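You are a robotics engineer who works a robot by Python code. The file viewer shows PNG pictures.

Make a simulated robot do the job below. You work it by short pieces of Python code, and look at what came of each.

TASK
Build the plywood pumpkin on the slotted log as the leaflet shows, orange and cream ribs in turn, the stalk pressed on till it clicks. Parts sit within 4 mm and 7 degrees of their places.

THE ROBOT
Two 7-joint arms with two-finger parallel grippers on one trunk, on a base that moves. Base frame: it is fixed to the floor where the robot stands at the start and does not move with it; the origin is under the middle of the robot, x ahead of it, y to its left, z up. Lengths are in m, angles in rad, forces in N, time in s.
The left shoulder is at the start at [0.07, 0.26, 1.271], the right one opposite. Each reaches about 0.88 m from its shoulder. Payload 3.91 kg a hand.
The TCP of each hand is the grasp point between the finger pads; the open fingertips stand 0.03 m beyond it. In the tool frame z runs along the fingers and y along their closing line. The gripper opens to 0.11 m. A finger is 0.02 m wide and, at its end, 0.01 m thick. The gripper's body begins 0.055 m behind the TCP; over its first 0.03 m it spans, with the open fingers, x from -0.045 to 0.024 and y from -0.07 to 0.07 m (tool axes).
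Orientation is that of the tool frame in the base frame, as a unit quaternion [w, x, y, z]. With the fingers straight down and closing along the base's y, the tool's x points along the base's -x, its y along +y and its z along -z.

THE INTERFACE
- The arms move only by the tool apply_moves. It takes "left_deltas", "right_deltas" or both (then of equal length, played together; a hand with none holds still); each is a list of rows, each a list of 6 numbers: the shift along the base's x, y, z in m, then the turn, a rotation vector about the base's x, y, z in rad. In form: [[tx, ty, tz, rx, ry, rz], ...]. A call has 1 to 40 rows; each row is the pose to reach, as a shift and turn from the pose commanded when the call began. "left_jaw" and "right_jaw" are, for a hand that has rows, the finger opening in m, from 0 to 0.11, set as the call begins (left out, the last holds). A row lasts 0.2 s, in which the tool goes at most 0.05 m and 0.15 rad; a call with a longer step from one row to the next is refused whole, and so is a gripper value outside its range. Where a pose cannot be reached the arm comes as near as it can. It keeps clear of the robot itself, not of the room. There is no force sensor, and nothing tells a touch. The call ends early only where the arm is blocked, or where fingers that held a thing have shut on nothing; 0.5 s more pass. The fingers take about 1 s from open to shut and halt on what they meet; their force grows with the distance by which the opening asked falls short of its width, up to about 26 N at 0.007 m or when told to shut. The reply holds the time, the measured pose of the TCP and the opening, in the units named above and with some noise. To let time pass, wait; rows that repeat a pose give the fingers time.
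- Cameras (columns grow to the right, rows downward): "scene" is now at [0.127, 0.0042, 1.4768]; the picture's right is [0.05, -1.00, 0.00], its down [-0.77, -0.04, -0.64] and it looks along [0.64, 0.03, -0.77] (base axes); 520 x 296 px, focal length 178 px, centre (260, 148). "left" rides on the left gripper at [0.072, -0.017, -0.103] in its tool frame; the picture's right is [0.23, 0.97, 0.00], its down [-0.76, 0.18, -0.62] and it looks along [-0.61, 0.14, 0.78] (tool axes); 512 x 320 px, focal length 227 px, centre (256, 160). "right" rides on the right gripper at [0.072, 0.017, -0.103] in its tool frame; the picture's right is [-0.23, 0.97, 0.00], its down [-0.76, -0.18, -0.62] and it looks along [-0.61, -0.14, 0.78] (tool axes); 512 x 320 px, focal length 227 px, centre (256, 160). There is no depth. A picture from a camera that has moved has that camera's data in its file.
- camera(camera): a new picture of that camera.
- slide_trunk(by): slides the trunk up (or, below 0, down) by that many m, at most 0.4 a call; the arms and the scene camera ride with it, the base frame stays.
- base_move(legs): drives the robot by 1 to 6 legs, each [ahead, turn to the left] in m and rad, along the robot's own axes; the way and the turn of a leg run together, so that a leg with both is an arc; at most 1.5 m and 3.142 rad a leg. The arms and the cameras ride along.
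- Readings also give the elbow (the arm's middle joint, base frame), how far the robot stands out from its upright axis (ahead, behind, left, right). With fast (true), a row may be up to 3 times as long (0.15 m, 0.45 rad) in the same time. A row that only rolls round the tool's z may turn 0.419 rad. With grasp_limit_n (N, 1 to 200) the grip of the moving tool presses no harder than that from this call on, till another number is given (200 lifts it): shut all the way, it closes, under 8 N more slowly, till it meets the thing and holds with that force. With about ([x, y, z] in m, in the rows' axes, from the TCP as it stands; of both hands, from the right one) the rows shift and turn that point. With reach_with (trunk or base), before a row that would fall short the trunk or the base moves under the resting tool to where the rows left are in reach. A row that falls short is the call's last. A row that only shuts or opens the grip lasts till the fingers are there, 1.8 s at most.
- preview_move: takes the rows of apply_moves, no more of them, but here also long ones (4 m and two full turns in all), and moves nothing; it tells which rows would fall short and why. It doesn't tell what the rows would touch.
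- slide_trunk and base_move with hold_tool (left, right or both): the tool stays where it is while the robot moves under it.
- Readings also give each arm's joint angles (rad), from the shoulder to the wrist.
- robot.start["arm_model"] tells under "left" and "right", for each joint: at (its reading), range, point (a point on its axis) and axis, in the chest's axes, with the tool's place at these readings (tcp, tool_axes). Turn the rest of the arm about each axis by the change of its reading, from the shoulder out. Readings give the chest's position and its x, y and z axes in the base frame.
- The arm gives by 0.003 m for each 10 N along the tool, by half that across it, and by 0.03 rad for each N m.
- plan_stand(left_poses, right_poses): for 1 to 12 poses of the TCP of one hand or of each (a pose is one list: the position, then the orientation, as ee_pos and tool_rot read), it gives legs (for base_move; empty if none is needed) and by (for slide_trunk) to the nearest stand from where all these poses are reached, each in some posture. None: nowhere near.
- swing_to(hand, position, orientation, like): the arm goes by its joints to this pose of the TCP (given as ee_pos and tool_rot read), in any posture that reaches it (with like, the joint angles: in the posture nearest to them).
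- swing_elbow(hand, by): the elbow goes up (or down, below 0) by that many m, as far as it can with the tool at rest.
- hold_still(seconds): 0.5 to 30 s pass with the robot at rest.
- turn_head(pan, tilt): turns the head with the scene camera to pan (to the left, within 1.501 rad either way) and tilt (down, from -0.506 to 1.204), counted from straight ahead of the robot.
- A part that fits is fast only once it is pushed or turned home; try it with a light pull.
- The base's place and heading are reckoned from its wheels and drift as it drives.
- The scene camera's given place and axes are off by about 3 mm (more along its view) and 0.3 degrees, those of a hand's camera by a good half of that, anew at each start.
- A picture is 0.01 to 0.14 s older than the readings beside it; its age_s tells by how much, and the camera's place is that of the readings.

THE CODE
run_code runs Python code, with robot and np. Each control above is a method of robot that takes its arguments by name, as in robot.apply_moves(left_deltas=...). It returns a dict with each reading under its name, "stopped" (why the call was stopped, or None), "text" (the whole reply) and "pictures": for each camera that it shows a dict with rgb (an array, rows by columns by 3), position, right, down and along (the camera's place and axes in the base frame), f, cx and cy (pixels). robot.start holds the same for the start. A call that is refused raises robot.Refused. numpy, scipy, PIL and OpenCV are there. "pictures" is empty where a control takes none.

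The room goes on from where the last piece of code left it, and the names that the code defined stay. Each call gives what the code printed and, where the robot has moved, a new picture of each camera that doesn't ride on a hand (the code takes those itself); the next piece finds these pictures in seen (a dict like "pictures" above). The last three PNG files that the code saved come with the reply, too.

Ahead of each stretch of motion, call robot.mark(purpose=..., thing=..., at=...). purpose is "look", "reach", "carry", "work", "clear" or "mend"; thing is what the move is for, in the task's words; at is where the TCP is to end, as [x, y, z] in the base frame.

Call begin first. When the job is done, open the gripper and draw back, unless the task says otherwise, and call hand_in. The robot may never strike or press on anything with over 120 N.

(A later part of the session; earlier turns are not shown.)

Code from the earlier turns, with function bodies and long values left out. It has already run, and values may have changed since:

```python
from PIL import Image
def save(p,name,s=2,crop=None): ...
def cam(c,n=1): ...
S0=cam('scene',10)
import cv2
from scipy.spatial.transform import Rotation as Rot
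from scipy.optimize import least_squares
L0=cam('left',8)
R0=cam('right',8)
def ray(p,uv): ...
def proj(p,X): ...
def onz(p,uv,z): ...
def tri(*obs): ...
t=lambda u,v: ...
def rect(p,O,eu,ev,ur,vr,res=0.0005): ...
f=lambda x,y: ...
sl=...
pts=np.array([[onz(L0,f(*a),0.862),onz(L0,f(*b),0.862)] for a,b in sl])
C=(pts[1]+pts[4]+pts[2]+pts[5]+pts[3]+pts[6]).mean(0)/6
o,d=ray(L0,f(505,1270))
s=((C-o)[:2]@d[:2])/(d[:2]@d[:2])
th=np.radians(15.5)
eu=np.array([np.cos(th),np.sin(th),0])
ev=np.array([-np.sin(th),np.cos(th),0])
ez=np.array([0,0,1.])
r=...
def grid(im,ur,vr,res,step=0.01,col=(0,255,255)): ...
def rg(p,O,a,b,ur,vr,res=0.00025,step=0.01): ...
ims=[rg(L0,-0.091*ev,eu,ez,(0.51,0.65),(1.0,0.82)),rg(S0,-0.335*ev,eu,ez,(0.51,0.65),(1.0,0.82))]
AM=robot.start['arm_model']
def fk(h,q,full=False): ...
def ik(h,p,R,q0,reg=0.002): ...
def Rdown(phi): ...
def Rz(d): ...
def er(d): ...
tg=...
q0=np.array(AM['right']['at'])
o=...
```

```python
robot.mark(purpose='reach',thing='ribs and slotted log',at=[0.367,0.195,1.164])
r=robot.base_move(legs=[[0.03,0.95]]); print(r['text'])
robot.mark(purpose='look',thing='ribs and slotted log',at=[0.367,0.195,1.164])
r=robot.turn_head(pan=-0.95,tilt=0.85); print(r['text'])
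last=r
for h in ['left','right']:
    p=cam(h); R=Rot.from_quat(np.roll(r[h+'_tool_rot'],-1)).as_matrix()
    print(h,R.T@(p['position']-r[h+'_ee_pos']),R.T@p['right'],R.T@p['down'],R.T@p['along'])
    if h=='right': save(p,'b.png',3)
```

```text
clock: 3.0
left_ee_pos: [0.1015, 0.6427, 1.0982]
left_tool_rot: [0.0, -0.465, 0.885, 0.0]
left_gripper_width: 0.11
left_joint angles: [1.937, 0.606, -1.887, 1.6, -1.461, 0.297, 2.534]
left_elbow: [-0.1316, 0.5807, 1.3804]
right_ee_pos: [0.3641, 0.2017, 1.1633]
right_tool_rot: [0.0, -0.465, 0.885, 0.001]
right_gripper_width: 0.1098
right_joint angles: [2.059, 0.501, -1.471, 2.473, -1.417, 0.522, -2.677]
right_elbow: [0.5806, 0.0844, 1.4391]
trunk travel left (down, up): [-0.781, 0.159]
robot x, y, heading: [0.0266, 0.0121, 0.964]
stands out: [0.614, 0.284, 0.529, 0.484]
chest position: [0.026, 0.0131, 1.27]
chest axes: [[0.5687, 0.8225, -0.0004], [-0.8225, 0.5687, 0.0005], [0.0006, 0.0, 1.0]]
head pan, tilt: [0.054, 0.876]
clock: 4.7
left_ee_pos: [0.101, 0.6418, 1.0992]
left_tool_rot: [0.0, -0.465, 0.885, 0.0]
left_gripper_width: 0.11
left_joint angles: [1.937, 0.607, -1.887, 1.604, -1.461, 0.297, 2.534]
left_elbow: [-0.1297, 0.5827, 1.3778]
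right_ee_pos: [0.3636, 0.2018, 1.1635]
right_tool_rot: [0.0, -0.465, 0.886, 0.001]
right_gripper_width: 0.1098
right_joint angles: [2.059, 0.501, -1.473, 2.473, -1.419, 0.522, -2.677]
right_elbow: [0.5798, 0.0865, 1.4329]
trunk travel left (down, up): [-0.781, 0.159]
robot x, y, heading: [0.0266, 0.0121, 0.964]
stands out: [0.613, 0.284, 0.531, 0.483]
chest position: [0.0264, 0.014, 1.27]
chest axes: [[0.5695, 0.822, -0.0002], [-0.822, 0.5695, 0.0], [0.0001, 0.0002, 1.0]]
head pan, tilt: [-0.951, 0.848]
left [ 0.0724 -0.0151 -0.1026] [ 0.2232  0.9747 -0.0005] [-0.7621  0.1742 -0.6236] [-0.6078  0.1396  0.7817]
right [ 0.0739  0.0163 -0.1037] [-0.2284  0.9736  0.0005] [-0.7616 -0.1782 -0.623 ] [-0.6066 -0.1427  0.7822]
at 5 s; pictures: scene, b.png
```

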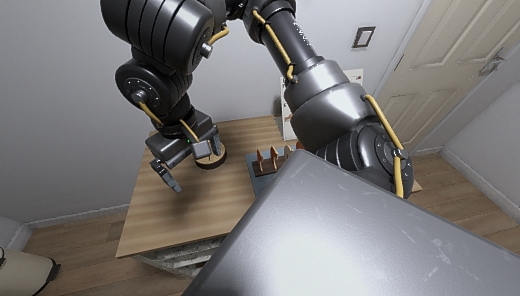

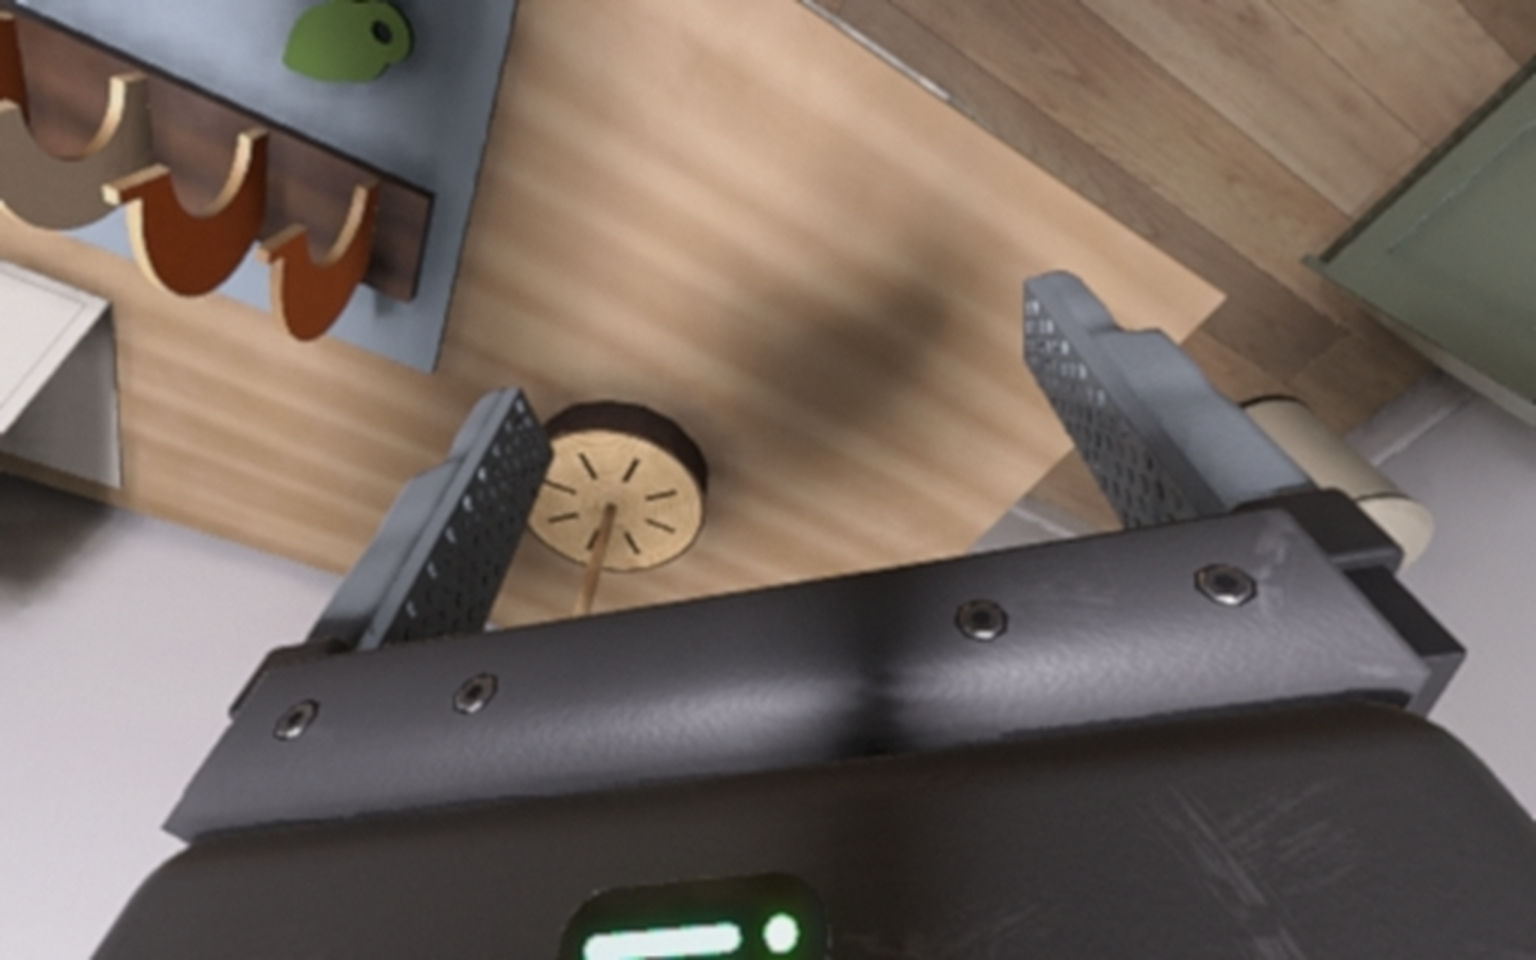

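```python
R1=cam('right',6)
print('log pred',proj(R1,C),'seen',610/3,507/3, onz(R1,(610/3,507/3),0.862))
def qR(q): return Rot.from_quat(np.roll(q,-1)).as_matrix()
def Rq(R): return np.roll(Rot.from_matrix(R).as_quat(),1)
cmd={'left':[np.array([0.1012,0.6422,1.0987]),qR(last['left_tool_rot'])],'right':[np.array([0.3638,0.2017,1.1634]),qR([0,-0.465,0.8855,0.0005])]}
LOG=[]
def path(h,wps,vmax=0.045,wmax=0.14,blend=0.04,acc=0.022,vend=None):
    # waypoints (p,R or None) -> evenly flowing list of poses with rounded corners
    Ps=[cmd[h][0]]+[np.array(w[0],float) for w in wps]; Rs=[cmd[h][1]]
    for w in wps: Rs.append(Rs[-1] if w[1] is None else w[1])
    dp=[];dq=[]
    for i in range(len(wps)):
        rv=Rot.from_matrix(Rs[i+1]@Rs[i].T).as_rotvec()
        Lg=max(np.linalg.norm(Ps[i+1]-Ps[i]),np.linalg.norm(rv)*vmax/wmax); n=max(2,int(Lg/0.0005))
        s=np.arange(n)/n; dp.append(Ps[i]+s[:,None]*(Ps[i+1]-Ps[i])); dq.append((Rot.from_rotvec(s[:,None]*rv)*Rot.from_matrix(Rs[i])).as_quat())
    dp=np.vstack(dp+[Ps[-1][None]]); dq=np.vstack(dq+[Rot.from_matrix(Rs[-1]).as_quat()[None]])
    for i in range(1,len(dq)):
        if dq[i]@dq[i-1]<0: dq[i]*=-1
    A=np.hstack([dp,dq]); k=int(blend/0.0005/2); N=len(A); cs=np.vstack([np.zeros(7),np.cumsum(A,0)])
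    ii=np.arange(N); kk=np.minimum(k,np.minimum(ii,N-1-ii)); A=(cs[ii+kk+1]-cs[ii-kk])/(2*kk+1)[:,None]
    Q=Rot.from_quat(A[:,3:]); ds=np.maximum(np.linalg.norm(np.diff(A[:,:3],axis=0),axis=1),(Q[1:]*Q[:-1].inv()).magnitude()*vmax/wmax)+1e-9
    s=np.r_[0,np.cumsum(ds)]; sm=(s[1:]+s[:-1])/2
    v=np.minimum(vmax,np.minimum(np.sqrt(2*acc*sm),np.sqrt(2*(vend or acc)*(s[-1]-sm))))
    T=np.r_[0,np.cumsum(ds/v)]
    return A,T
def rows_of(h,A,T,n):
    tt=np.arange(1,n+1)/n*T[-1]; B=np.stack([np.interp(tt,T,A[:,j]) for j in range(7)],1)
    return np.hstack([B[:,:3]-cmd[h][0],(Rot.from_quat(B[:,3:])*Rot.from_matrix(cmd[h][1]).inv()).as_rotvec()]).tolist()
def report(r,hs):
    for h in hs:
        e=(np.array(r[h+'_ee_pos'])-cmd[h][0])*1000; w=Rot.from_matrix(qR(r[h+'_tool_rot'])@cmd[h][1].T).as_rotvec()*1000
        print(h[0],'t',r['clock'],'cmd',cmd[h][0],'err mm',e.round(1),'mrad',w.round(0),'jaw',r[h+'_gripper_width'],'q',np.round(r[h+'_joint angles'],2),'cz',r['chest position'][2])
    if r['stopped']: print('STOPPED',r['stopped'],r['text'])
def go(right=None,left=None,preview=False,nmin=1,kw={},**pk):
    global last
    W={h:w for h,w in [('right',right),('left',left)] if w is not None}
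    PT={h:path(h,w,**pk) for h,w in W.items()}; n=max(nmin,int(np.ceil(max(T[-1] for A,T in PT.values()))))
    assert n<=40,n
    a={h+'_deltas':rows_of(h,*PT[h],n) for h in W}
    if preview:
        r=robot.preview_move(**a); print(n,'rows:',r['text']); return r
    r=robot.apply_moves(**a,**kw); last=r
    for h in W: A=PT[h][0]; cmd[h]=[A[-1,:3].copy(),Rot.from_quat(A[-1,3:]).as_matrix()]
    LOG.append(({k:v for k,v in r.items() if k!='pictures'},{h:[cmd[h][0].copy(),cmd[h][1].copy()] for h in cmd}))
    report(r,W)
    if r['stopped']: raise RuntimeError('stopped')
    return r
CT={'left':np.array([0.072,-0.017,-0.103]),'right':np.array([0.072,0.017,-0.103])}
def Rpitch(head,down):
    d=er(head); a=np.radians(down); z=np.cos(a)*d-np.sin(a)*ez; x=-np.sin(a)*d-np.cos(a)*ez; return np.c_[x,np.cross(z,x),z]
# leaflet
BL=onz(S0,(278.3,134.7),0.825); e1=-er(101.2)
o,d=ray(S0,(275.3,70)); TL=o+d*((BL-o)@e1)/(d@e1); print('TL',TL)
for lean in [10,15,20,25,30]:
    e2=np.cos(np.radians(lean))*ez+np.sin(np.radians(lean))*er(11.2); n=np.cross(e1,e2); oo=[]
    for uv in [(275.3,70),(362,63)]:
        o,d=ray(S0,uv); X=o+d*((BL-o)@n)/(d@n); oo+= [(X-BL)@e1,(X-BL)@e2]
    print(lean,np.array(oo))
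RLk=Rpitch(8,33); pLk=np.array([0.56,-0.29,1.09])-RLk@CT['right']
RObs=Rpitch(-12,30); pObs=C+0.30*er(171)+(0.955-0.862)*ez-RObs@CT['left']
print(pLk,pObs)
go(right=[(pLk,RLk)],preview=True); go(left=[(pObs,RObs)],preview=True)
go(right=[([0.58,0.08,1.13],Rpitch(35,75)),(pLk,RLk)],preview=True)
```

```text
log pred [203.317  169.2672] seen 203.33333333333334 169.0 [0.6509 0.2935 0.862 ]
TL [ 0.9234 -0.0222  1.0798]
10 [-0.0255  0.3156  0.3348  0.3193]
15 [-0.0196  0.3085  0.3544  0.3123]
20 [-0.014   0.304   0.3733  0.3078]
25 [-0.0085  0.3019  0.3918  0.3058]
30 [-0.0031  0.3021  0.4102  0.3061]
[ 0.6867 -0.2894  1.0943] [0.4813 0.3315 0.9659]
16 rows: right hand would fall short: row 2, 3, 4, 5, 6, 7, 8, 9, 10, 11, 12, 13, 14, 15, 16 (row 2: joint 4 at its end (1 is at the shoulder); short by 0.027 m and 0.052 rad; another posture of the arm reaches the last pose; with reach_with the robot looks for a place from which the rows are in reach)
14 rows: every row is in reach
17 rows: right hand would fall short: row 3, 4, 5, 6, 7, 8, 9, 10, 11, 12, 13, 14, 15, 16, 17 (row 3: joint 3, 4 at its end (1 is at the shoulder); short by 0.021 m and 0.035 rad; another posture of the arm reaches the last pose; with reach_with the robot looks for a place from which the rows are in reach)
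at 5 s; pictures: scene
```

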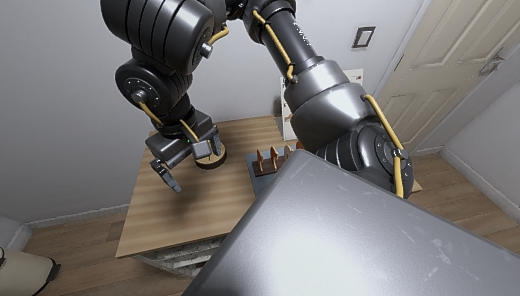

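```python
SH=np.array([0.28,-0.078,1.27])
go(right=[([0.56,0.22,1.14],Rpitch(35,90)),([0.68,0.03,1.11],Rpitch(10,85)),(pLk,RLk)],preview=True,blend=0.15)
for dn,cp in [(45,[0.58,-0.17,1.15]),(40,[0.60,-0.12,1.14]),(35,[0.58,-0.05,1.12])]:
    hd=np.degrees(np.arctan2(-0.24-cp[1],0.88-cp[0]))
    Rk=Rpitch(hd+8,dn); pk_=np.array(cp)-Rk@CT['right']; print(dn,hd,pk_)
    go(right=[([0.56,0.22,1.14],Rpitch(35,80)),(pk_,Rk)],preview=True,blend=0.15)
def ribp(i,z,u=0.577): return u*eu+(-0.093-0.0604*i)*ev+z*ez
print('flipped')
for w in [130,-60]:
  go(right=[([0.54,0.2,1.14],Rdown(w)),(ribp(0,1.05),Rdown(15)),(ribp(7,1.05),None),(ribp(7,0.94),None)],preview=True,blend=0.05)
print('unflipped')
go(right=[([0.54,0.2,1.14],Rdown(210)),(ribp(0,1.05),Rdown(195)),(ribp(7,1.05),None),(ribp(7,0.94),None)],preview=True,blend=0.05)
```

```text
19 rows: right hand would fall short: row 5, 6, 7, 8, 9, 10, 11, 12, 13, 14, 15, 16, 17, 18, 19 (row 5: joint 3, 7 at its end (1 is at the shoulder); short by 0.024 m and 0.035 rad; another posture of the arm reaches the last pose; with reach_with the robot looks for a place from which the rows are in reach)
45 -13.134022306396318 [ 0.7017 -0.198   1.1281]
16 rows: right hand would fall short: row 9, 10, 11, 12, 13, 14, 15, 16 (row 9: joint 3, 4 at its end (1 is at the shoulder); short by 0.011 m and 0.017 rad; another posture of the arm reaches the last pose; with reach_with the robot looks for a place from which the rows are in reach)
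40 -23.198590513648185 [ 0.7163 -0.1692  1.1289]
16 rows: right hand would fall short: row 10, 11, 12, 13, 14, 15, 16 (row 10: joint 4, 5 at its end (1 is at the shoulder); short by 0.033 m and 0.087 rad; another posture of the arm reaches the last pose; with reach_with the robot looks for a place from which the rows are in reach)
35 -32.34744349944203 [ 0.6875 -0.1173  1.1199]
16 rows: right hand would fall short: row 10, 11, 12, 13, 14, 15, 16 (row 10: joint 3, 4 at its end (1 is at the shoulder); short by 0.031 m and 0.105 rad; the last pose is in reach with the trunk moved by 0.05 m; with reach_with the robot looks for a place from which the rows are in reach)
flipped
Traceback (most recent call last):
  File "code8", line 11, in <module>
    go(right=[([0.54,0.2,1.14],Rdown(w)),(ribp(0,1.05),Rdown(15)),(ribp(7,1.05),None),(ribp(7,0.94),None)],preview=True,blend=0.05)
    ~~^^^^^^^^^^^^^^^^^^^^^^^^^^^^^^^^^^^^^^^^^^^^^^^^^^^^^^^^^^^^^^^^^^^^^^^^^^^^^^^^^^^^^^^^^^^^^^^^^^^^^^^^^^^^^^^^^^^^^^^^^^^^^
  File "code7", line 39, in go
    assert n<=40,n
           ^^^^^
AssertionError: 41
at 5 s; pictures: scene
```

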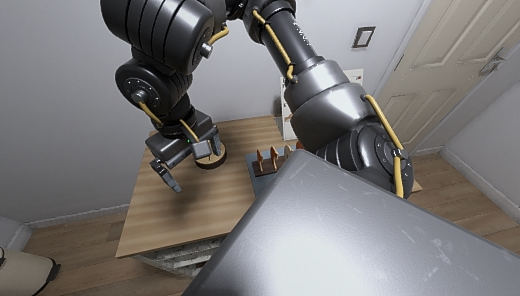

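```python
HD=55.3; CH=np.array([0.0262,0.0135,1.2705])
def sols(h,p,R,cz=1.2705,n=40,seed=0):
    rng=np.random.default_rng(seed); rr=np.array(AM[h]['range']); out=[]
    for k in range(n):
        q,e=ik(h,Rz(-HD)@(p-np.array([CH[0],CH[1],cz])),Rz(-HD)@R,rng.uniform(rr[:,0],rr[:,1]),reg=0.0005)
        if e<0.001: out.append(np.r_[q,Rz(HD)@fk(h,q,True)[2][3]+[CH[0],CH[1],cz]])
    out=np.array(out)
    return out[np.argsort(out[:,2])] if len(out) else out
for nm,p in [('log',C+0.1*ez),('rib0',ribp(0,0.94)),('rib3',ribp(3,0.94)),('rib7',ribp(7,0.94)),('ring',tg['ring']),('leaf',tg['leaf'])]:
    s=sols('right',p,Rdown(15),n=30); print(nm); print(s[::max(1,len(s)//8)].round(2))
def pv(h,wps):
    rows=[np.r_[np.array(p)-cmd[h][0],Rot.from_matrix(R@cmd[h][1].T).as_rotvec()].tolist() for p,R in wps]
    print(robot.preview_move(**{h+'_deltas':rows})['text'])
for w in [130,-60]:
    pv('right',[([0.54,0.2,1.14],Rdown(w)),(ribp(0,1.05),Rdown(15)),(ribp(0,0.94),Rdown(15))]+[(ribp(i,1.02),Rdown(15)) for i in range(8)]+[(ribp(7,0.94),Rdown(15))])
```

```text
log
[[ 1.93  0.5  -2.55  1.48 -0.79  0.37  0.11  0.6   0.1   1.36]
 [ 1.66  0.65 -1.93  1.38 -1.29  0.13 -0.14  0.63  0.07  1.29]
 [ 1.54  0.67 -1.68  1.33 -1.45  0.01 -0.21  0.63  0.06  1.26]
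 [ 1.54  0.67 -1.68  1.33 -1.45  0.01 -0.21  0.63  0.06  1.26]
 [ 1.54  0.67 -1.68  1.33 -1.45  0.01 -0.21  0.63  0.06  1.26]
 [ 1.54  0.67 -1.68  1.33 -1.45  0.01 -0.21  0.63  0.06  1.26]
 [ 1.54  0.67 -1.68  1.33 -1.45  0.01 -0.21  0.63  0.06  1.26]
 [ 1.82 -0.21  2.26  1.45  0.96  0.31  1.02  0.44  0.26  1.34]
 [ 1.93 -0.11  2.55  1.5   0.65  0.41  0.86  0.47  0.23  1.38]]
rib0
[[ 2.05  1.1  -2.55  2.23 -1.01 -0.15  0.12  0.65 -0.12  1.33]
 [ 1.55  1.24 -1.82  2.22 -1.36 -0.17  0.1   0.65 -0.15  1.26]
 [ 1.55  1.24 -1.82  2.22 -1.36 -0.17  0.1   0.65 -0.15  1.26]
 [ 1.37  1.25 -1.58  2.22 -1.45 -0.17  0.1   0.65 -0.16  1.24]
 [ 1.37  1.25 -1.58  2.22 -1.45 -0.17  0.1   0.65 -0.16  1.24]
 [-0.92  2.54 -0.13  2.24 -0.24 -0.12  0.16  0.61  0.02  1.43]
 [-0.97  2.17  0.33  2.23 -0.8  -0.14  0.13  0.65 -0.09  1.37]
 [-0.99  2.14  0.38  2.23 -0.85 -0.14  0.12  0.65 -0.1   1.36]
 [-1.05  2.07  0.51  2.23 -0.95 -0.14  0.12  0.65 -0.11  1.34]
 [-1.07  2.05  0.56  2.23 -0.98 -0.14  0.12  0.65 -0.12  1.34]
 [ 1.8  -0.08  2.16  2.23  0.97 -0.14  0.24  0.49  0.23  1.34]
 [ 2.05  0.17  2.55  2.24  0.46 -0.13  0.21  0.54  0.16  1.42]
 [ 2.05  0.17  2.55  2.24  0.46 -0.13  0.21  0.54  0.16  1.42]]
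rib3
[[ 1.82  1.78 -2.02  2.15 -1.43 -0.16 -0.5   0.56 -0.33  1.24]
 [ 1.6   1.77 -1.86  2.15 -1.35 -0.15 -0.5   0.56 -0.33  1.26]
 [ 1.47  1.76 -1.76  2.15 -1.32 -0.14 -0.49  0.57 -0.33  1.27]
 [ 0.55  1.79 -1.07  2.16 -1.05 -0.11 -0.47  0.58 -0.3   1.33]
 [ 0.43  1.81 -0.99  2.16 -1.   -0.11 -0.47  0.58 -0.3   1.34]
 [ 0.39  1.81 -0.96  2.17 -0.98 -0.11 -0.46  0.58 -0.3   1.34]
 [-0.03  1.93 -0.74  2.17 -0.73 -0.09 -0.44  0.59 -0.26  1.38]
 [-0.11  1.96 -0.72  2.17 -0.67 -0.08 -0.43  0.6  -0.25  1.39]
 [-0.48  2.16 -0.7   2.18 -0.27 -0.07 -0.39  0.61 -0.17  1.43]
 [-0.41  2.12 -0.69  2.18 -0.36 -0.07 -0.4   0.61 -0.19  1.43]
 [-0.39  2.11 -0.69  2.18 -0.38 -0.07 -0.4   0.61 -0.19  1.42]
 [ 1.97  0.51  2.12  2.17  0.76 -0.09 -0.27  0.62  0.05  1.38]
 [ 2.31  0.73  2.33  2.18  0.23 -0.06 -0.33  0.62 -0.06  1.43]
 [ 2.37  0.77  2.35  2.18  0.14 -0.06 -0.34  0.62 -0.08  1.44]
 [ 2.94  1.14  2.44  2.17 -0.59 -0.08 -0.42  0.6  -0.24  1.4 ]]
rib7
[[ 1.72  2.09 -1.82  1.49 -1.45 -0.07 -1.46  0.47 -0.4   1.24]
 [ 0.27  2.02 -1.57  1.66 -0.29  0.35 -0.97  0.55 -0.31  1.4 ]
 [-0.06  2.03 -1.49  1.66 -0.01  0.36 -0.84  0.58 -0.27  1.41]
 [-0.19  2.03 -1.47  1.66  0.11  0.36 -0.78  0.59 -0.25  1.41]
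 [-0.3   2.04 -1.44  1.66  0.2   0.35 -0.74  0.6  -0.24  1.41]
 [-0.58  2.05 -1.4   1.65  0.44  0.33 -0.63  0.62 -0.21  1.39]
 [-0.68  2.06 -1.38  1.64  0.54  0.31 -0.59  0.62 -0.19  1.38]
 [ 2.95  1.11  1.68  1.66  0.11  0.36 -0.78  0.59 -0.25  1.41]
 [ 2.74  1.1   1.72  1.66  0.29  0.35 -0.7   0.6  -0.23  1.4 ]
 [ 2.64  1.09  1.73  1.65  0.37  0.34 -0.66  0.61 -0.22  1.4 ]
 [ 2.51  1.09  1.75  1.65  0.49  0.32 -0.61  0.62 -0.2   1.39]
 [ 1.87  1.03  1.82  1.58  1.06  0.15 -0.35  0.65 -0.14  1.31]]
ring
[[ 0.87  2.05 -2.24  1.95 -0.25 -0.06 -1.15  0.49 -0.38  1.35]
 [ 0.49  1.94 -2.13  1.95  0.04 -0.06 -1.06  0.54 -0.34  1.36]
 [ 0.44  1.93 -2.11  1.95  0.07 -0.06 -1.05  0.55 -0.33  1.36]
 [ 1.83  2.48 -2.04  1.87 -1.34 -0.29 -1.46  0.34 -0.44  1.18]
 [ 0.1   1.87 -1.94  1.95  0.25 -0.06 -0.99  0.57 -0.3   1.35]
 [-0.82  1.85 -1.37  1.93  0.63 -0.11 -0.88  0.62 -0.24  1.32]
 [-0.89  1.85 -1.32  1.93  0.66 -0.11 -0.87  0.62 -0.24  1.31]
 [-1.01  1.86 -1.26  1.93  0.71 -0.12 -0.85  0.63 -0.23  1.31]
 [ 2.95  1.29  1.38  1.94  0.38 -0.07 -0.95  0.59 -0.28  1.34]
 [ 2.56  1.3   1.62  1.94  0.53 -0.09 -0.91  0.61 -0.26  1.33]
 [ 2.15  1.28  1.88  1.93  0.7  -0.12 -0.85  0.63 -0.23  1.31]
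 [ 2.05  1.27  1.93  1.93  0.75 -0.13 -0.84  0.63 -0.22  1.3 ]
 [ 1.45  1.15  2.2   1.9   1.1  -0.21 -0.74  0.65 -0.17  1.24]]
leaf
[[ 1.68  1.09 -2.55  2.37 -0.84 -0.55  0.17  0.66 -0.11  1.26]
 [ 1.29  1.22 -1.98  2.38 -1.14 -0.53  0.19  0.65 -0.15  1.22]
 [ 1.27  1.22 -1.94  2.38 -1.16 -0.53  0.19  0.65 -0.15  1.21]
 [ 0.82  1.23 -1.36  2.38 -1.38 -0.52  0.2   0.63 -0.18  1.17]
 [ 0.7   1.22 -1.19  2.38 -1.45 -0.52  0.2   0.63 -0.18  1.16]
 [ 0.69  1.22 -1.19  2.38 -1.45 -0.52  0.2   0.63 -0.18  1.16]
 [ 0.69  1.22 -1.19  2.38 -1.45 -0.52  0.2   0.63 -0.18  1.16]
 [ 0.69  1.22 -1.19  2.38 -1.45 -0.52  0.2   0.63 -0.18  1.16]
 [ 1.32 -0.15  2.02  2.38  1.41 -0.52  0.03  0.46  0.24  1.16]
 [ 1.45 -0.07  2.2   2.38  1.19 -0.53  0.04  0.49  0.23  1.21]
 [ 1.68  0.16  2.55  2.37  0.69 -0.55  0.07  0.55  0.19  1.28]
 [ 1.68  0.16  2.55  2.37  0.69 -0.55  0.07  0.55  0.19  1.28]
 [ 1.68  0.16  2.55  2.37  0.69 -0.55  0.07  0.55  0.19  1.28]
 [ 1.68  0.16  2.55  2.37  0.69 -0.55  0.07  0.55  0.19  1.28]]
right hand would fall short: row 2, 3, 4, 5, 6, 7, 8, 9, 10, 11, 12 (row 2: joint 7 at its end (1 is at the shoulder); short by 0.113 m and 2.897 rad; another posture of the arm reaches the last pose; with reach_with the robot looks for a place from which the rows are in reach)
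right hand would fall short: row 1, 2, 3, 4, 5, 6, 7, 8, 9, 10, 11, 12 (row 1: joint 5, 7 at its end (1 is at the shoulder); short by 0.147 m and 0.925 rad; another posture of the arm reaches the last pose; with reach_with the robot looks for a place from which the rows are in reach)
at 5 s; pictures: scene
```

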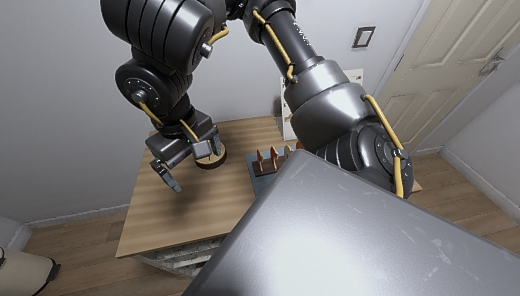

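```python
def unwrap(rv):
    rv=np.array(rv); prev=np.zeros(3)
    for i in range(len(rv)):
        n=np.linalg.norm(rv[i])
        if n>1e-6:
            alt=rv[i]*(1-2*np.pi/n)
            if np.linalg.norm(alt-prev)<np.linalg.norm(rv[i]-prev): rv[i]=alt
        prev=rv[i]
    return rv
def rows_of(h,A,T,n):
    tt=np.arange(1,n+1)/n*T[-1]; B=np.stack([np.interp(tt,T,A[:,j]) for j in range(7)],1)
    return np.hstack([B[:,:3]-cmd[h][0],unwrap((Rot.from_quat(B[:,3:])*Rot.from_matrix(cmd[h][1]).inv()).as_rotvec())]).tolist()
def pv(h,wps):
    rows=np.hstack([[np.array(p)-cmd[h][0] for p,R in wps],unwrap([Rot.from_matrix(R@cmd[h][1].T).as_rotvec() for p,R in wps])]).tolist()
    print(robot.preview_move(**{h+'_deltas':rows})['text'])
for z in [1.05,0.99]:
    pv('right',[([0.54,0.2,1.12],Rdown(130)),(ribp(0,z),Rdown(15)),(ribp(0,0.94),Rdown(15))]+[(ribp(i,z),Rdown(15)) for i in range(8)]+[(ribp(7,0.94),Rdown(15))]+[(ribp(i,1.09),Rdown(15)) for i in range(7,-1,-1)]+[(C+0.26*ez,Rdown(15))])
for cz in [1.27,1.36]:
  for dn,cp in [(33,[0.56,-0.29,1.09]),(40,[0.60,-0.12,1.12]),(35,[0.58,-0.05,1.10]),(35,[0.60,0.03,1.08])]:
    hd=np.degrees(np.arctan2(-0.24-cp[1],0.88-cp[0]))
    Rk=Rpitch(hd+8,dn); pk_=np.array(cp)-Rk@CT['right']; print(cz,dn,hd,pk_)
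    s=sols('right',pk_,Rk,cz,n=20); print(s[::max(1,len(s)//4)].round(2))
```

```text
right hand would fall short: row 5, 6, 7, 8, 9, 10, 11, 12, 13, 14, 15, 16, 17, 18, 19 (row 5: joint 3, 5 at its end (1 is at the shoulder); short by 0.003 m and 0.0 rad; another posture of the arm reaches the last pose; with reach_with the robot looks for a place from which the rows are in reach)
right hand would fall short: row 6, 7, 8, 9, 10, 11, 12, 13, 14, 15, 16, 17, 18, 19 (row 6: joint 3, 5 at its end (1 is at the shoulder); short by 0.034 m and 0.0 rad; another posture of the arm reaches the last pose; with reach_with the robot looks for a place from which the rows are in reach)
1.27 33 8.880659150520245 [ 0.6851 -0.2698  1.0943]
[[ 1.12  2.55 -1.91  2.26  0.11 -0.28  1.69  0.32 -0.44  1.39]
 [-1.13  0.49  1.66  2.25 -1.04 -0.3   1.63  0.28 -0.43  1.14]
 [-1.13  0.49  1.66  2.25 -1.04 -0.3   1.63  0.28 -0.43  1.14]]
1.27 40 -23.198590513648185 [ 0.7163 -0.1692  1.1089]
[[ 0.01  2.3  -0.81  2.44 -0.79 -0.83 -2.82  0.54 -0.23  1.5 ]
 [ 0.5   2.01 -0.79  2.47 -1.45 -0.77 -2.72  0.54 -0.32  1.4 ]
 [ 0.62  0.27  1.43  2.44 -0.62 -1.98  0.03  0.51  0.02  0.98]
 [ 2.71  0.58  2.1   2.43 -0.01 -0.86 -2.98  0.55 -0.09  1.54]
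 [ 2.71  0.58  2.1   2.43 -0.01 -0.86 -2.98  0.55 -0.09  1.54]]
1.27 35 -32.34744349944203 [ 0.6875 -0.1173  1.0999]
[]
1.27 35 -43.958373323990024 [ 0.6917 -0.0576  1.0799]
[[-0.9   2.55  0.08  2.41 -1.43 -0.38 -1.57  0.6   0.02  1.44]
 [-0.9   2.55  0.08  2.41 -1.43 -0.38 -1.57  0.6   0.02  1.44]
 [ 0.98 -0.19  0.9   2.41  1.41 -0.38 -1.79  0.42  0.22  1.08]
 [ 1.97 -0.15  2.34  2.39 -0.18 -0.44 -1.67  0.45  0.24  1.4 ]
 [ 2.09 -0.01  2.55  2.39 -0.46 -0.43 -1.64  0.49  0.2   1.43]]
1.36 33 8.880659150520245 [ 0.6851 -0.2698  1.0943]
[[ 1.33  2.43 -2.24  2.16  0.28 -0.33  1.48  0.35 -0.45  1.41]
 [ 1.54  2.55 -2.13  2.16 -0.01 -0.32  1.43  0.3  -0.46  1.35]
 [ 1.54  2.55 -2.13  2.16 -0.01 -0.32  1.43  0.3  -0.46  1.35]
 [ 1.54  2.55 -2.13  2.16 -0.01 -0.32  1.43  0.3  -0.46  1.35]
 [-1.13  0.41  1.3   2.15 -0.66 -0.34  1.33  0.25 -0.42  1.21]
 [-1.13  0.41  1.3   2.15 -0.66 -0.34  1.33  0.25 -0.42  1.21]]
1.36 40 -23.198590513648185 [ 0.7163 -0.1692  1.1089]
[[ 0.71  1.79 -1.19  2.37 -1.45 -1.04 -2.71  0.57 -0.31  1.41]
 [ 0.39  1.84 -0.98  2.36 -1.3  -1.05 -2.72  0.58 -0.3   1.44]
 [ 0.43  0.09  1.53  2.36 -0.69 -1.67  0.18  0.42  0.01  1.02]
 [ 1.87  0.49  2.01  2.36  0.84 -1.06 -2.98  0.62  0.06  1.44]
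 [ 1.9   0.5   2.03  2.36  0.79 -1.06 -2.98  0.62  0.06  1.45]]
1.36 35 -32.34744349944203 [ 0.6875 -0.1173  1.0999]
[[ 1.72  1.74 -2.55  2.43  0.7  -1.84  1.67  0.57 -0.32  1.33]
 [ 0.48  1.66 -1.47  2.43  0.88 -1.83  1.71  0.59 -0.29  1.36]
 [-0.67  1.81 -0.56  2.44  1.14 -1.8   1.76  0.62 -0.24  1.4 ]
 [ 1.25 -0.15  1.75  2.43  0.64 -0.97 -1.79  0.46  0.23  1.24]
 [ 1.62  0.01  2.28  2.42 -0.15 -0.98 -1.6   0.52  0.22  1.36]
 [ 1.76  0.19  2.55  2.43 -0.6  -0.97 -1.5   0.56  0.17  1.41]]
1.36 35 -43.958373323990024 [ 0.6917 -0.0576  1.0799]
[[ 0.67 -0.25  0.91  2.27  1.31 -0.5  -1.35  0.36  0.17  1.08]
 [ 0.96 -0.38  1.33  2.27  0.86 -0.48 -1.36  0.36  0.23  1.16]
 [ 1.5  -0.3   2.11  2.27  0.1  -0.47 -1.39  0.42  0.27  1.32]
 [ 1.73 -0.1   2.48  2.27 -0.33 -0.48 -1.41  0.48  0.24  1.4 ]
 [ 1.76 -0.06  2.55  2.27 -0.41 -0.48 -1.42  0.49  0.24  1.41]
 [ 1.76 -0.06  2.55  2.27 -0.41 -0.48 -1.42  0.49  0.24  1.41]]
at 5 s; pictures: scene
```

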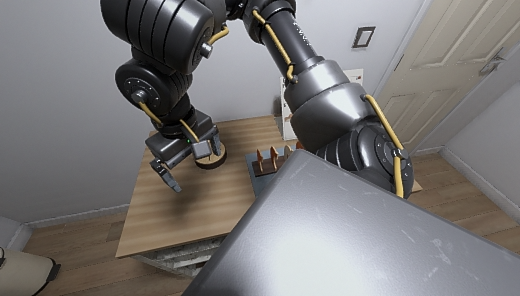

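```python
robot.mark(purpose='reach',thing='ribs in the rack',at=[0.364,0.202,1.293])
r=robot.slide_trunk(by=0.13); last=r; print(r['text'])
for h in cmd: cmd[h][0]=cmd[h][0]+0.13*ez
report(r,['left','right'])
for z in [1.05]:
    pv('right',[([0.54,0.2,1.2],Rdown(130)),(ribp(0,z),Rdown(15)),(ribp(0,0.94),Rdown(15))]+[(ribp(i,z),Rdown(15)) for i in range(8)]+[(ribp(7,0.94),Rdown(15))]+[(ribp(i,1.09),Rdown(15)) for i in range(7,-1,-1)]+[(C+0.26*ez,Rdown(15))])
for dn,cp,hd in [(60,[0.64,0.0,1.24],-35),(55,[0.64,-0.08,1.2],-22),(50,[0.62,-0.12,1.18],-15)]:
    Rk=Rpitch(hd,dn); pk_=np.array(cp)-Rk@CT['right']; print(dn,hd,pk_)
    go(right=[([0.56,0.19,1.22],Rpitch(10,80)),(pk_,Rk)],preview=True,blend=0.15)
go(left=[(pObs,RObs)],preview=True)
```

```text
clock: 6.9
left_ee_pos: [0.1003, 0.6434, 1.2292]
left_tool_rot: [-0.001, -0.465, 0.885, 0.0]
left_gripper_width: 0.11
left_joint angles: [1.934, 0.606, -1.883, 1.599, -1.463, 0.293, 2.534]
left_elbow: [-0.1277, 0.5827, 1.5103]
right_ee_pos: [0.3656, 0.2007, 1.2932]
right_tool_rot: [0.0, -0.465, 0.886, 0.001]
right_gripper_width: 0.1098
right_joint angles: [2.054, 0.501, -1.47, 2.473, -1.422, 0.52, -2.677]
right_elbow: [0.5795, 0.0868, 1.5641]
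trunk travel left (down, up): [-0.911, 0.029]
robot x, y, heading: [0.0266, 0.0121, 0.964]
stands out: [0.614, 0.284, 0.53, 0.484]
chest position: [0.0265, 0.0137, 1.4003]
chest axes: [[0.5695, 0.822, -0.0005], [-0.822, 0.5695, 0.0], [0.0003, 0.0004, 1.0]]
head pan, tilt: [-0.951, 0.848]
l t 6.9 cmd [0.1012 0.6422 1.2287] err mm [-0.9  1.2  0.5] mrad [-1.  2. -0.] jaw 0.11 q [ 1.93  0.61 -1.88  1.6  -1.46  0.29  2.53] cz 1.4003
r t 6.9 cmd [0.3638 0.2017 1.2934] err mm [ 1.8 -1.  -0.2] mrad [ 1.  0. -0.] jaw 0.1098 q [ 2.05  0.5  -1.47  2.47 -1.42  0.52 -2.68] cz 1.4003
every row is in reach
60 -35 [ 0.7235 -0.0792  1.1868]
15 rows: right hand would fall short: row 12, 13, 14, 15 (row 12: joint 3, 5 at its end (1 is at the shoulder); short by 0.044 m and 0.122 rad; another posture of the arm reaches the last pose; with reach_with the robot looks for a place from which the rows are in reach)
55 -22 [ 0.7431 -0.14    1.1569]
16 rows: right hand would fall short: row 11, 12, 13, 14, 15, 16 (row 11: joint 3, 5 at its end (1 is at the shoulder); short by 0.015 m and 0.017 rad; another posture of the arm reaches the last pose; with reach_with the robot looks for a place from which the rows are in reach)
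50 -15 [ 0.7328 -0.1678  1.1474]
17 rows: right hand would fall short: row 11, 12, 13, 14, 15, 16, 17 (row 11: joint 3, 5 at its end (1 is at the shoulder); short by 0.005 m and 0.0 rad; another posture of the arm reaches the last pose; with reach_with the robot looks for a place from which the rows are in reach)
15 rows: every row is in reach
at 7 s; pictures: scene
```

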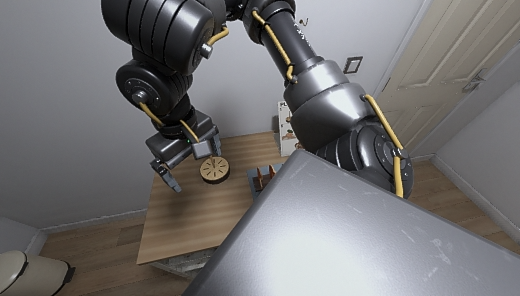

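```python
e2=np.cos(np.radians(33))*ez+np.sin(np.radians(33))*er(11.2)
LF=lambda a,b: BL+a*e1+b*e2
CA={'right':np.array([[-0.2278,0.9737,0],[-0.7617,-0.1780,-0.623],[-0.6067,-0.1418,0.7822]]),'left':np.array([[0.2278,0.9737,0],[-0.7617,0.1780,-0.623],[-0.6067,0.1418,0.7822]])}
def vcam(h,p,R): return dict(position=p+R@CT[h],right=R@CA[h][0],down=R@CA[h][1],along=R@CA[h][2],f=226.6,cx=256,cy=160)
for dn,cp,hd in [(50,[0.66,0.03,1.16],-35),(45,[0.66,0.0,1.15],-35),(45,[0.67,-0.04,1.14],-30),(45,[0.66,-0.08,1.13],-22),(40,[0.64,-0.10,1.12],-15)]:
    Rk=Rpitch(hd,dn); pk_=np.array(cp)-Rk@CT['right']; print(dn,hd,pk_)
    print(proj(vcam('right',pk_,Rk),np.array([LF(0,0),LF(.42,0),LF(0,.26),LF(.42,.26),LF(.26,.1)])).round(0).tolist())
    go(right=[([0.58,0.17,1.2],Rpitch(10,80)),(pk_,Rk)],preview=True,blend=0.15)
```

```text
50 -35 [ 0.7497 -0.0535  1.1274]
[[215.0, -179.0], [143.0, 79.0], [365.0, 75.0], [209.0, 168.0], [190.0, 79.0]]
15 rows: right hand would fall short: row 12, 13, 14, 15 (row 12: joint 3, 5 at its end (1 is at the shoulder); short by 0.014 m and 0.052 rad; another posture of the arm reaches the last pose; with reach_with the robot looks for a place from which the rows are in reach)
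45 -35 [ 0.7516 -0.0849  1.1281]
[[226.0, -304.0], [138.0, 55.0], [400.0, 45.0], [213.0, 150.0], [192.0, 53.0]]
15 rows: right hand would fall short: row 11, 12, 13, 14, 15 (row 11: joint 3, 5 at its end (1 is at the shoulder); short by 0.01 m and 0.035 rad; another posture of the arm reaches the last pose; with reach_with the robot looks for a place from which the rows are in reach)
45 -30 [ 0.7687 -0.1166  1.1181]
[[249.0, -419.0], [117.0, 44.0], [428.0, 39.0], [200.0, 153.0], [182.0, 44.0]]
16 rows: right hand would fall short: row 12, 13, 14, 15, 16 (row 12: joint 3, 5 at its end (1 is at the shoulder); short by 0.039 m and 0.105 rad; another posture of the arm reaches the last pose; with reach_with the robot looks for a place from which the rows are in reach)
45 -22 [ 0.7684 -0.1421  1.1081]
[[307.0, -447.0], [93.0, 34.0], [440.0, 53.0], [183.0, 158.0], [174.0, 39.0]]
16 rows: right hand would fall short: row 11, 12, 13, 14, 15, 16 (row 11: joint 3, 5 at its end (1 is at the shoulder); short by 0.009 m and 0.017 rad; another posture of the arm reaches the last pose; with reach_with the robot looks for a place from which the rows are in reach)
40 -15 [ 0.7565 -0.1488  1.1089]
[[338.0, -490.0], [56.0, 6.0], [421.0, 57.0], [163.0, 146.0], [158.0, 21.0]]
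16 rows: right hand would fall short: row 11, 12, 13, 14, 15, 16 (row 11: joint 3, 5 at its end (1 is at the shoulder); short by 0.02 m and 0.052 rad; another posture of the arm reaches the last pose; with reach_with the robot looks for a place from which the rows are in reach)
at 7 s; pictures: scene
```

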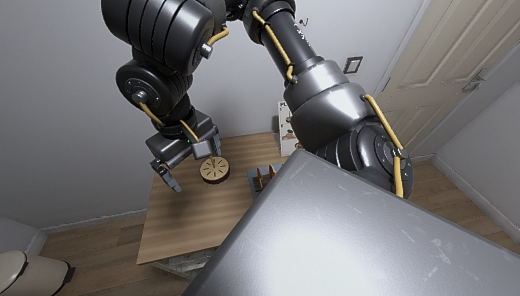

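```python
mask=np.ones((320,512),np.uint8)
cv2.fillPoly(mask,[(np.array([(60,960),(165,825),(230,700),(310,640),(410,480),(500,385),(525,390),(555,450),(490,630),(1125,525),(1022,360),(1022,275),(1070,268),(1165,330),(1310,485),(1400,545),(1465,650),(1536,800),(1536,960)])/3).astype(np.int32)],0)
G=np.array([LF(a,b) for a in [0.05,0.155,0.26,0.365] for b in [0.045,0.10,0.135,0.225]])
rng=np.random.default_rng(0); cand=[]
for k in range(30000):
    p=np.array([rng.uniform(0.62,0.74),rng.uniform(-0.15,0.08),rng.uniform(1.03,1.12)])
    hd=rng.uniform(-80,10); dn=rng.uniform(55,85); ro=rng.uniform(-25,25)
    R=Rot.from_rotvec(er(hd)*np.radians(ro)).as_matrix()@Rpitch(hd,dn); v=vcam('right',p,R)
    uv=proj(v,G); ok=(uv[:,0]>8)&(uv[:,0]<504)&(uv[:,1]>8)&(uv[:,1]<310)&((G-v['position'])@v['along']>0)
    ok[ok]&=mask[uv[ok,1].astype(int),uv[ok,0].astype(int)]>0
    J=np.stack([proj(v,G+0.001*e1)-uv,proj(v,G+0.001*e2)-uv],-1); sv=np.linalg.svd(J,compute_uv=False)[:,1]
    if ok[9] and ok[12] and ok[8]: cand.append(((np.minimum(sv,0.7)*ok).sum(),p,hd,dn,ro,R,ok.sum(),sv[9]))
cand.sort(key=lambda c:-c[0])
for c in cand[:6]+[c for c in cand if c[1][1]>-0.05][:5]:
    print(round(c[0],2),c[1],np.round(c[2:5]),c[6:]); go(right=[([0.58,0.17,1.15],Rpitch(10,85)),(c[1],c[5])],preview=True,blend=0.15)
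```

```text
9.9 [ 0.7386 -0.1173  1.1057] [ 9. 74. 10.] (np.int64(15), np.float64(0.6443231444651542))
15 rows: right hand would fall short: row 10, 11, 12, 13, 14, 15 (row 10: joint 3, 7 at its end (1 is at the shoulder); short by 0.035 m and 0.035 rad; another posture of the arm reaches the last pose; with reach_with the robot looks for a place from which the rows are in reach)
9.8 [ 0.7362 -0.1489  1.0755] [ 9. 68. 17.] (np.int64(14), np.float64(0.7426925019991565))
16 rows: right hand would fall short: row 10, 11, 12, 13, 14, 15, 16 (row 10: joint 3, 7 at its end (1 is at the shoulder); short by 0.022 m and 0.017 rad; another posture of the arm reaches the last pose; with reach_with the robot looks for a place from which the rows are in reach)
9.74 [ 0.728  -0.0794  1.069 ] [ 9. 62.  3.] (np.int64(15), np.float64(0.6383062385360828))
15 rows: right hand would fall short: row 11, 12, 13, 14, 15 (row 11: joint 7 at its end (1 is at the shoulder); short by 0.031 m and 0.035 rad; another posture of the arm reaches the last pose; with reach_with the robot looks for a place from which the rows are in reach)
9.73 [ 0.7095 -0.1033  1.0379] [10. 60.  3.] (np.int64(15), np.float64(0.6401653740518864))
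15 rows: right hand would fall short: row 11, 12, 13, 14, 15 (row 11: joint 3, 7 at its end (1 is at the shoulder); short by 0.034 m and 0.052 rad; another posture of the arm reaches the last pose; with reach_with the robot looks for a place from which the rows are in reach)
9.69 [ 0.7254 -0.1356  1.0738] [10. 62. 13.] (np.int64(14), np.float64(0.7050993615219002))
16 rows: right hand would fall short: row 11, 12, 13, 14, 15, 16 (row 11: joint 7 at its end (1 is at the shoulder); short by 0.044 m and 0.052 rad; another posture of the arm reaches the last pose; with reach_with the robot looks for a place from which the rows are in reach)
9.69 [ 0.7118 -0.0955  1.0777] [10. 64.  5.] (np.int64(15), np.float64(0.6294468989075385))
15 rows: right hand would fall short: row 11, 12, 13, 14, 15 (row 11: joint 3, 7 at its end (1 is at the shoulder); short by 0.033 m and 0.035 rad; another posture of the arm reaches the last pose; with reach_with the robot looks for a place from which the rows are in reach)
8.62 [ 0.7075 -0.0424  1.0453] [ 10.  60. -10.] (np.int64(15), np.float64(0.5409356525905662))
14 rows: right hand would fall short: row 12, 13, 14 (row 12: joint 3, 7 at its end (1 is at the shoulder); short by 0.028 m and 0.052 rad; another posture of the arm reaches the last pose; with reach_with the robot looks for a place from which the rows are in reach)
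8.47 [ 0.734  -0.0465  1.049 ] [ 0. 56.  1.] (np.int64(15), np.float64(0.5122172716889788))
14 rows: right hand would fall short: row 12, 13, 14 (row 12: joint 3, 7 at its end (1 is at the shoulder); short by 0.033 m and 0.07 rad; another posture of the arm reaches the last pose; with reach_with the robot looks for a place from which the rows are in reach)
8.39 [0.6959 0.0083 1.1151] [ 8. 58. -4.] (np.int64(16), np.float64(0.49219195829571366))
13 rows: every row is in reach
8.35 [ 0.7292 -0.0477  1.1135] [ 4. 65.  0.] (np.int64(15), np.float64(0.5142770337706399))
14 rows: right hand would fall short: row 11, 12, 13, 14 (row 11: joint 3, 7 at its end (1 is at the shoulder); short by 0.012 m and 0.017 rad; another posture of the arm reaches the last pose; with reach_with the robot looks for a place from which the rows are in reach)
8.35 [ 0.734  -0.0177  1.0798] [10. 72. -8.] (np.int64(15), np.float64(0.5108011720324328))
14 rows: right hand would fall short: row 11, 12, 13, 14 (row 11: joint 3, 7 at its end (1 is at the shoulder); short by 0.035 m and 0.035 rad; another posture of the arm reaches the last pose; with reach_with the robot looks for a place from which the rows are in reach)
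at 7 s; pictures: scene
```

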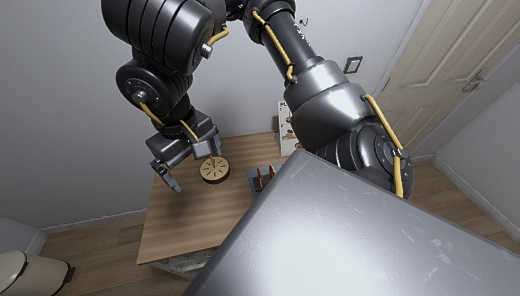

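```python
import io,contextlib
k=0;good=[]
for c in [c for c in cand if c[2]<-12][:80]:
    with contextlib.redirect_stdout(io.StringIO()):
        r=go(right=[([0.58,0.15,1.15],Rpitch(0,85)),(c[1],c[5])],preview=True,blend=0.15)
    if 'every' in r['text']:
        good.append(c); print(round(c[0],2),c[1],np.round(c[2:5]),c[6:])
        pv('right',[([0.58,0.15,1.15],Rpitch(0,85)),(c[1],c[5]),(ribp(0,1.05),Rdown(90)),(ribp(0,1.0),Rdown(15))])
        if len(good)>6: break
```

```text
7.75 [ 0.6793 -0.1155  1.0486] [-15.  57. -11.] (np.int64(16), np.float64(0.40289101992007353))
every row is in reach
7.6 [ 0.706  -0.1085  1.0561] [-13.  57. -13.] (np.int64(15), np.float64(0.41380322553163373))
every row is in reach
7.3 [ 0.7327 -0.0991  1.0791] [-19.  72. -16.] (np.int64(16), np.float64(0.35383919930154945))
every row is in reach
7.28 [ 0.7251 -0.1484  1.0436] [-15.  55. -11.] (np.int64(14), np.float64(0.4743072472056986))
every row is in reach
7.25 [ 0.6985 -0.0958  1.0554] [-14.  55.   3.] (np.int64(14), np.float64(0.41727847555992564))
every row is in reach
7.23 [ 0.7155 -0.1133  1.0642] [-18.  61.  -8.] (np.int64(14), np.float64(0.4019509472646743))
every row is in reach
7.22 [ 0.7243 -0.1066  1.0379] [-19.  56.  -9.] (np.int64(14), np.float64(0.3996208051244498))
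every row is in reach
at 7 s; pictures: scene
```

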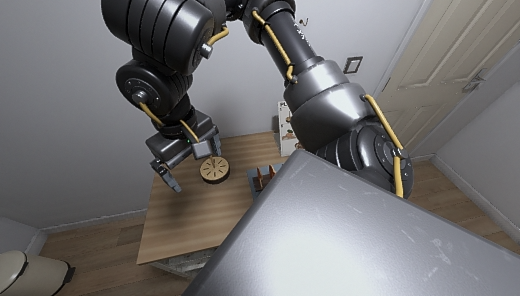

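```python
pk_=np.array([0.696,0.005,1.105]); Rk=Rot.from_rotvec(er(7)*np.radians(-4)).as_matrix()@Rpitch(7,58)
W=dict(right=[([0.57,0.17,1.17],Rpitch(10,85)),(pk_,Rk)],left=[(pObs,RObs)],blend=0.15)
r=go(preview=True,**W)
if 'short' not in r['text']:
    robot.mark(purpose='look',thing='leaflet and slotted log',at=pk_.tolist())
    go(**W)
    R2=cam('right',8); L2=cam('left',6)
    save(R2,'a.png',3); save(L2,'b.png',3)
    im=rect(R2,BL,e1,e2,(-0.02,0.45),(0.32,-0.02),0.0003); im=cv2.addWeighted(im,1.8,cv2.GaussianBlur(im,(0,0),7),-0.8,0); Image.fromarray(im).save('c.png')
```

```text
15 rows: every row is in reach
r t 11.0 cmd [0.696 0.005 1.105] err mm [ 1.7 -0.5  0.4] mrad [-4. -0.  3.] jaw 0.1098 q [ 2.06  1.33 -2.43  2.26 -1.36 -0.7  -2.97] cz 1.4002
l t 11.0 cmd [0.4813 0.3315 0.9659] err mm [-0.2 -0.8  0.9] mrad [-1. -1. -2.] jaw 0.11 q [ 1.11 -0.04 -2.02  1.24  0.08 -0.26  1.36] cz 1.4002
at 11 s; pictures: scene, a.png, b.png, c.png
```

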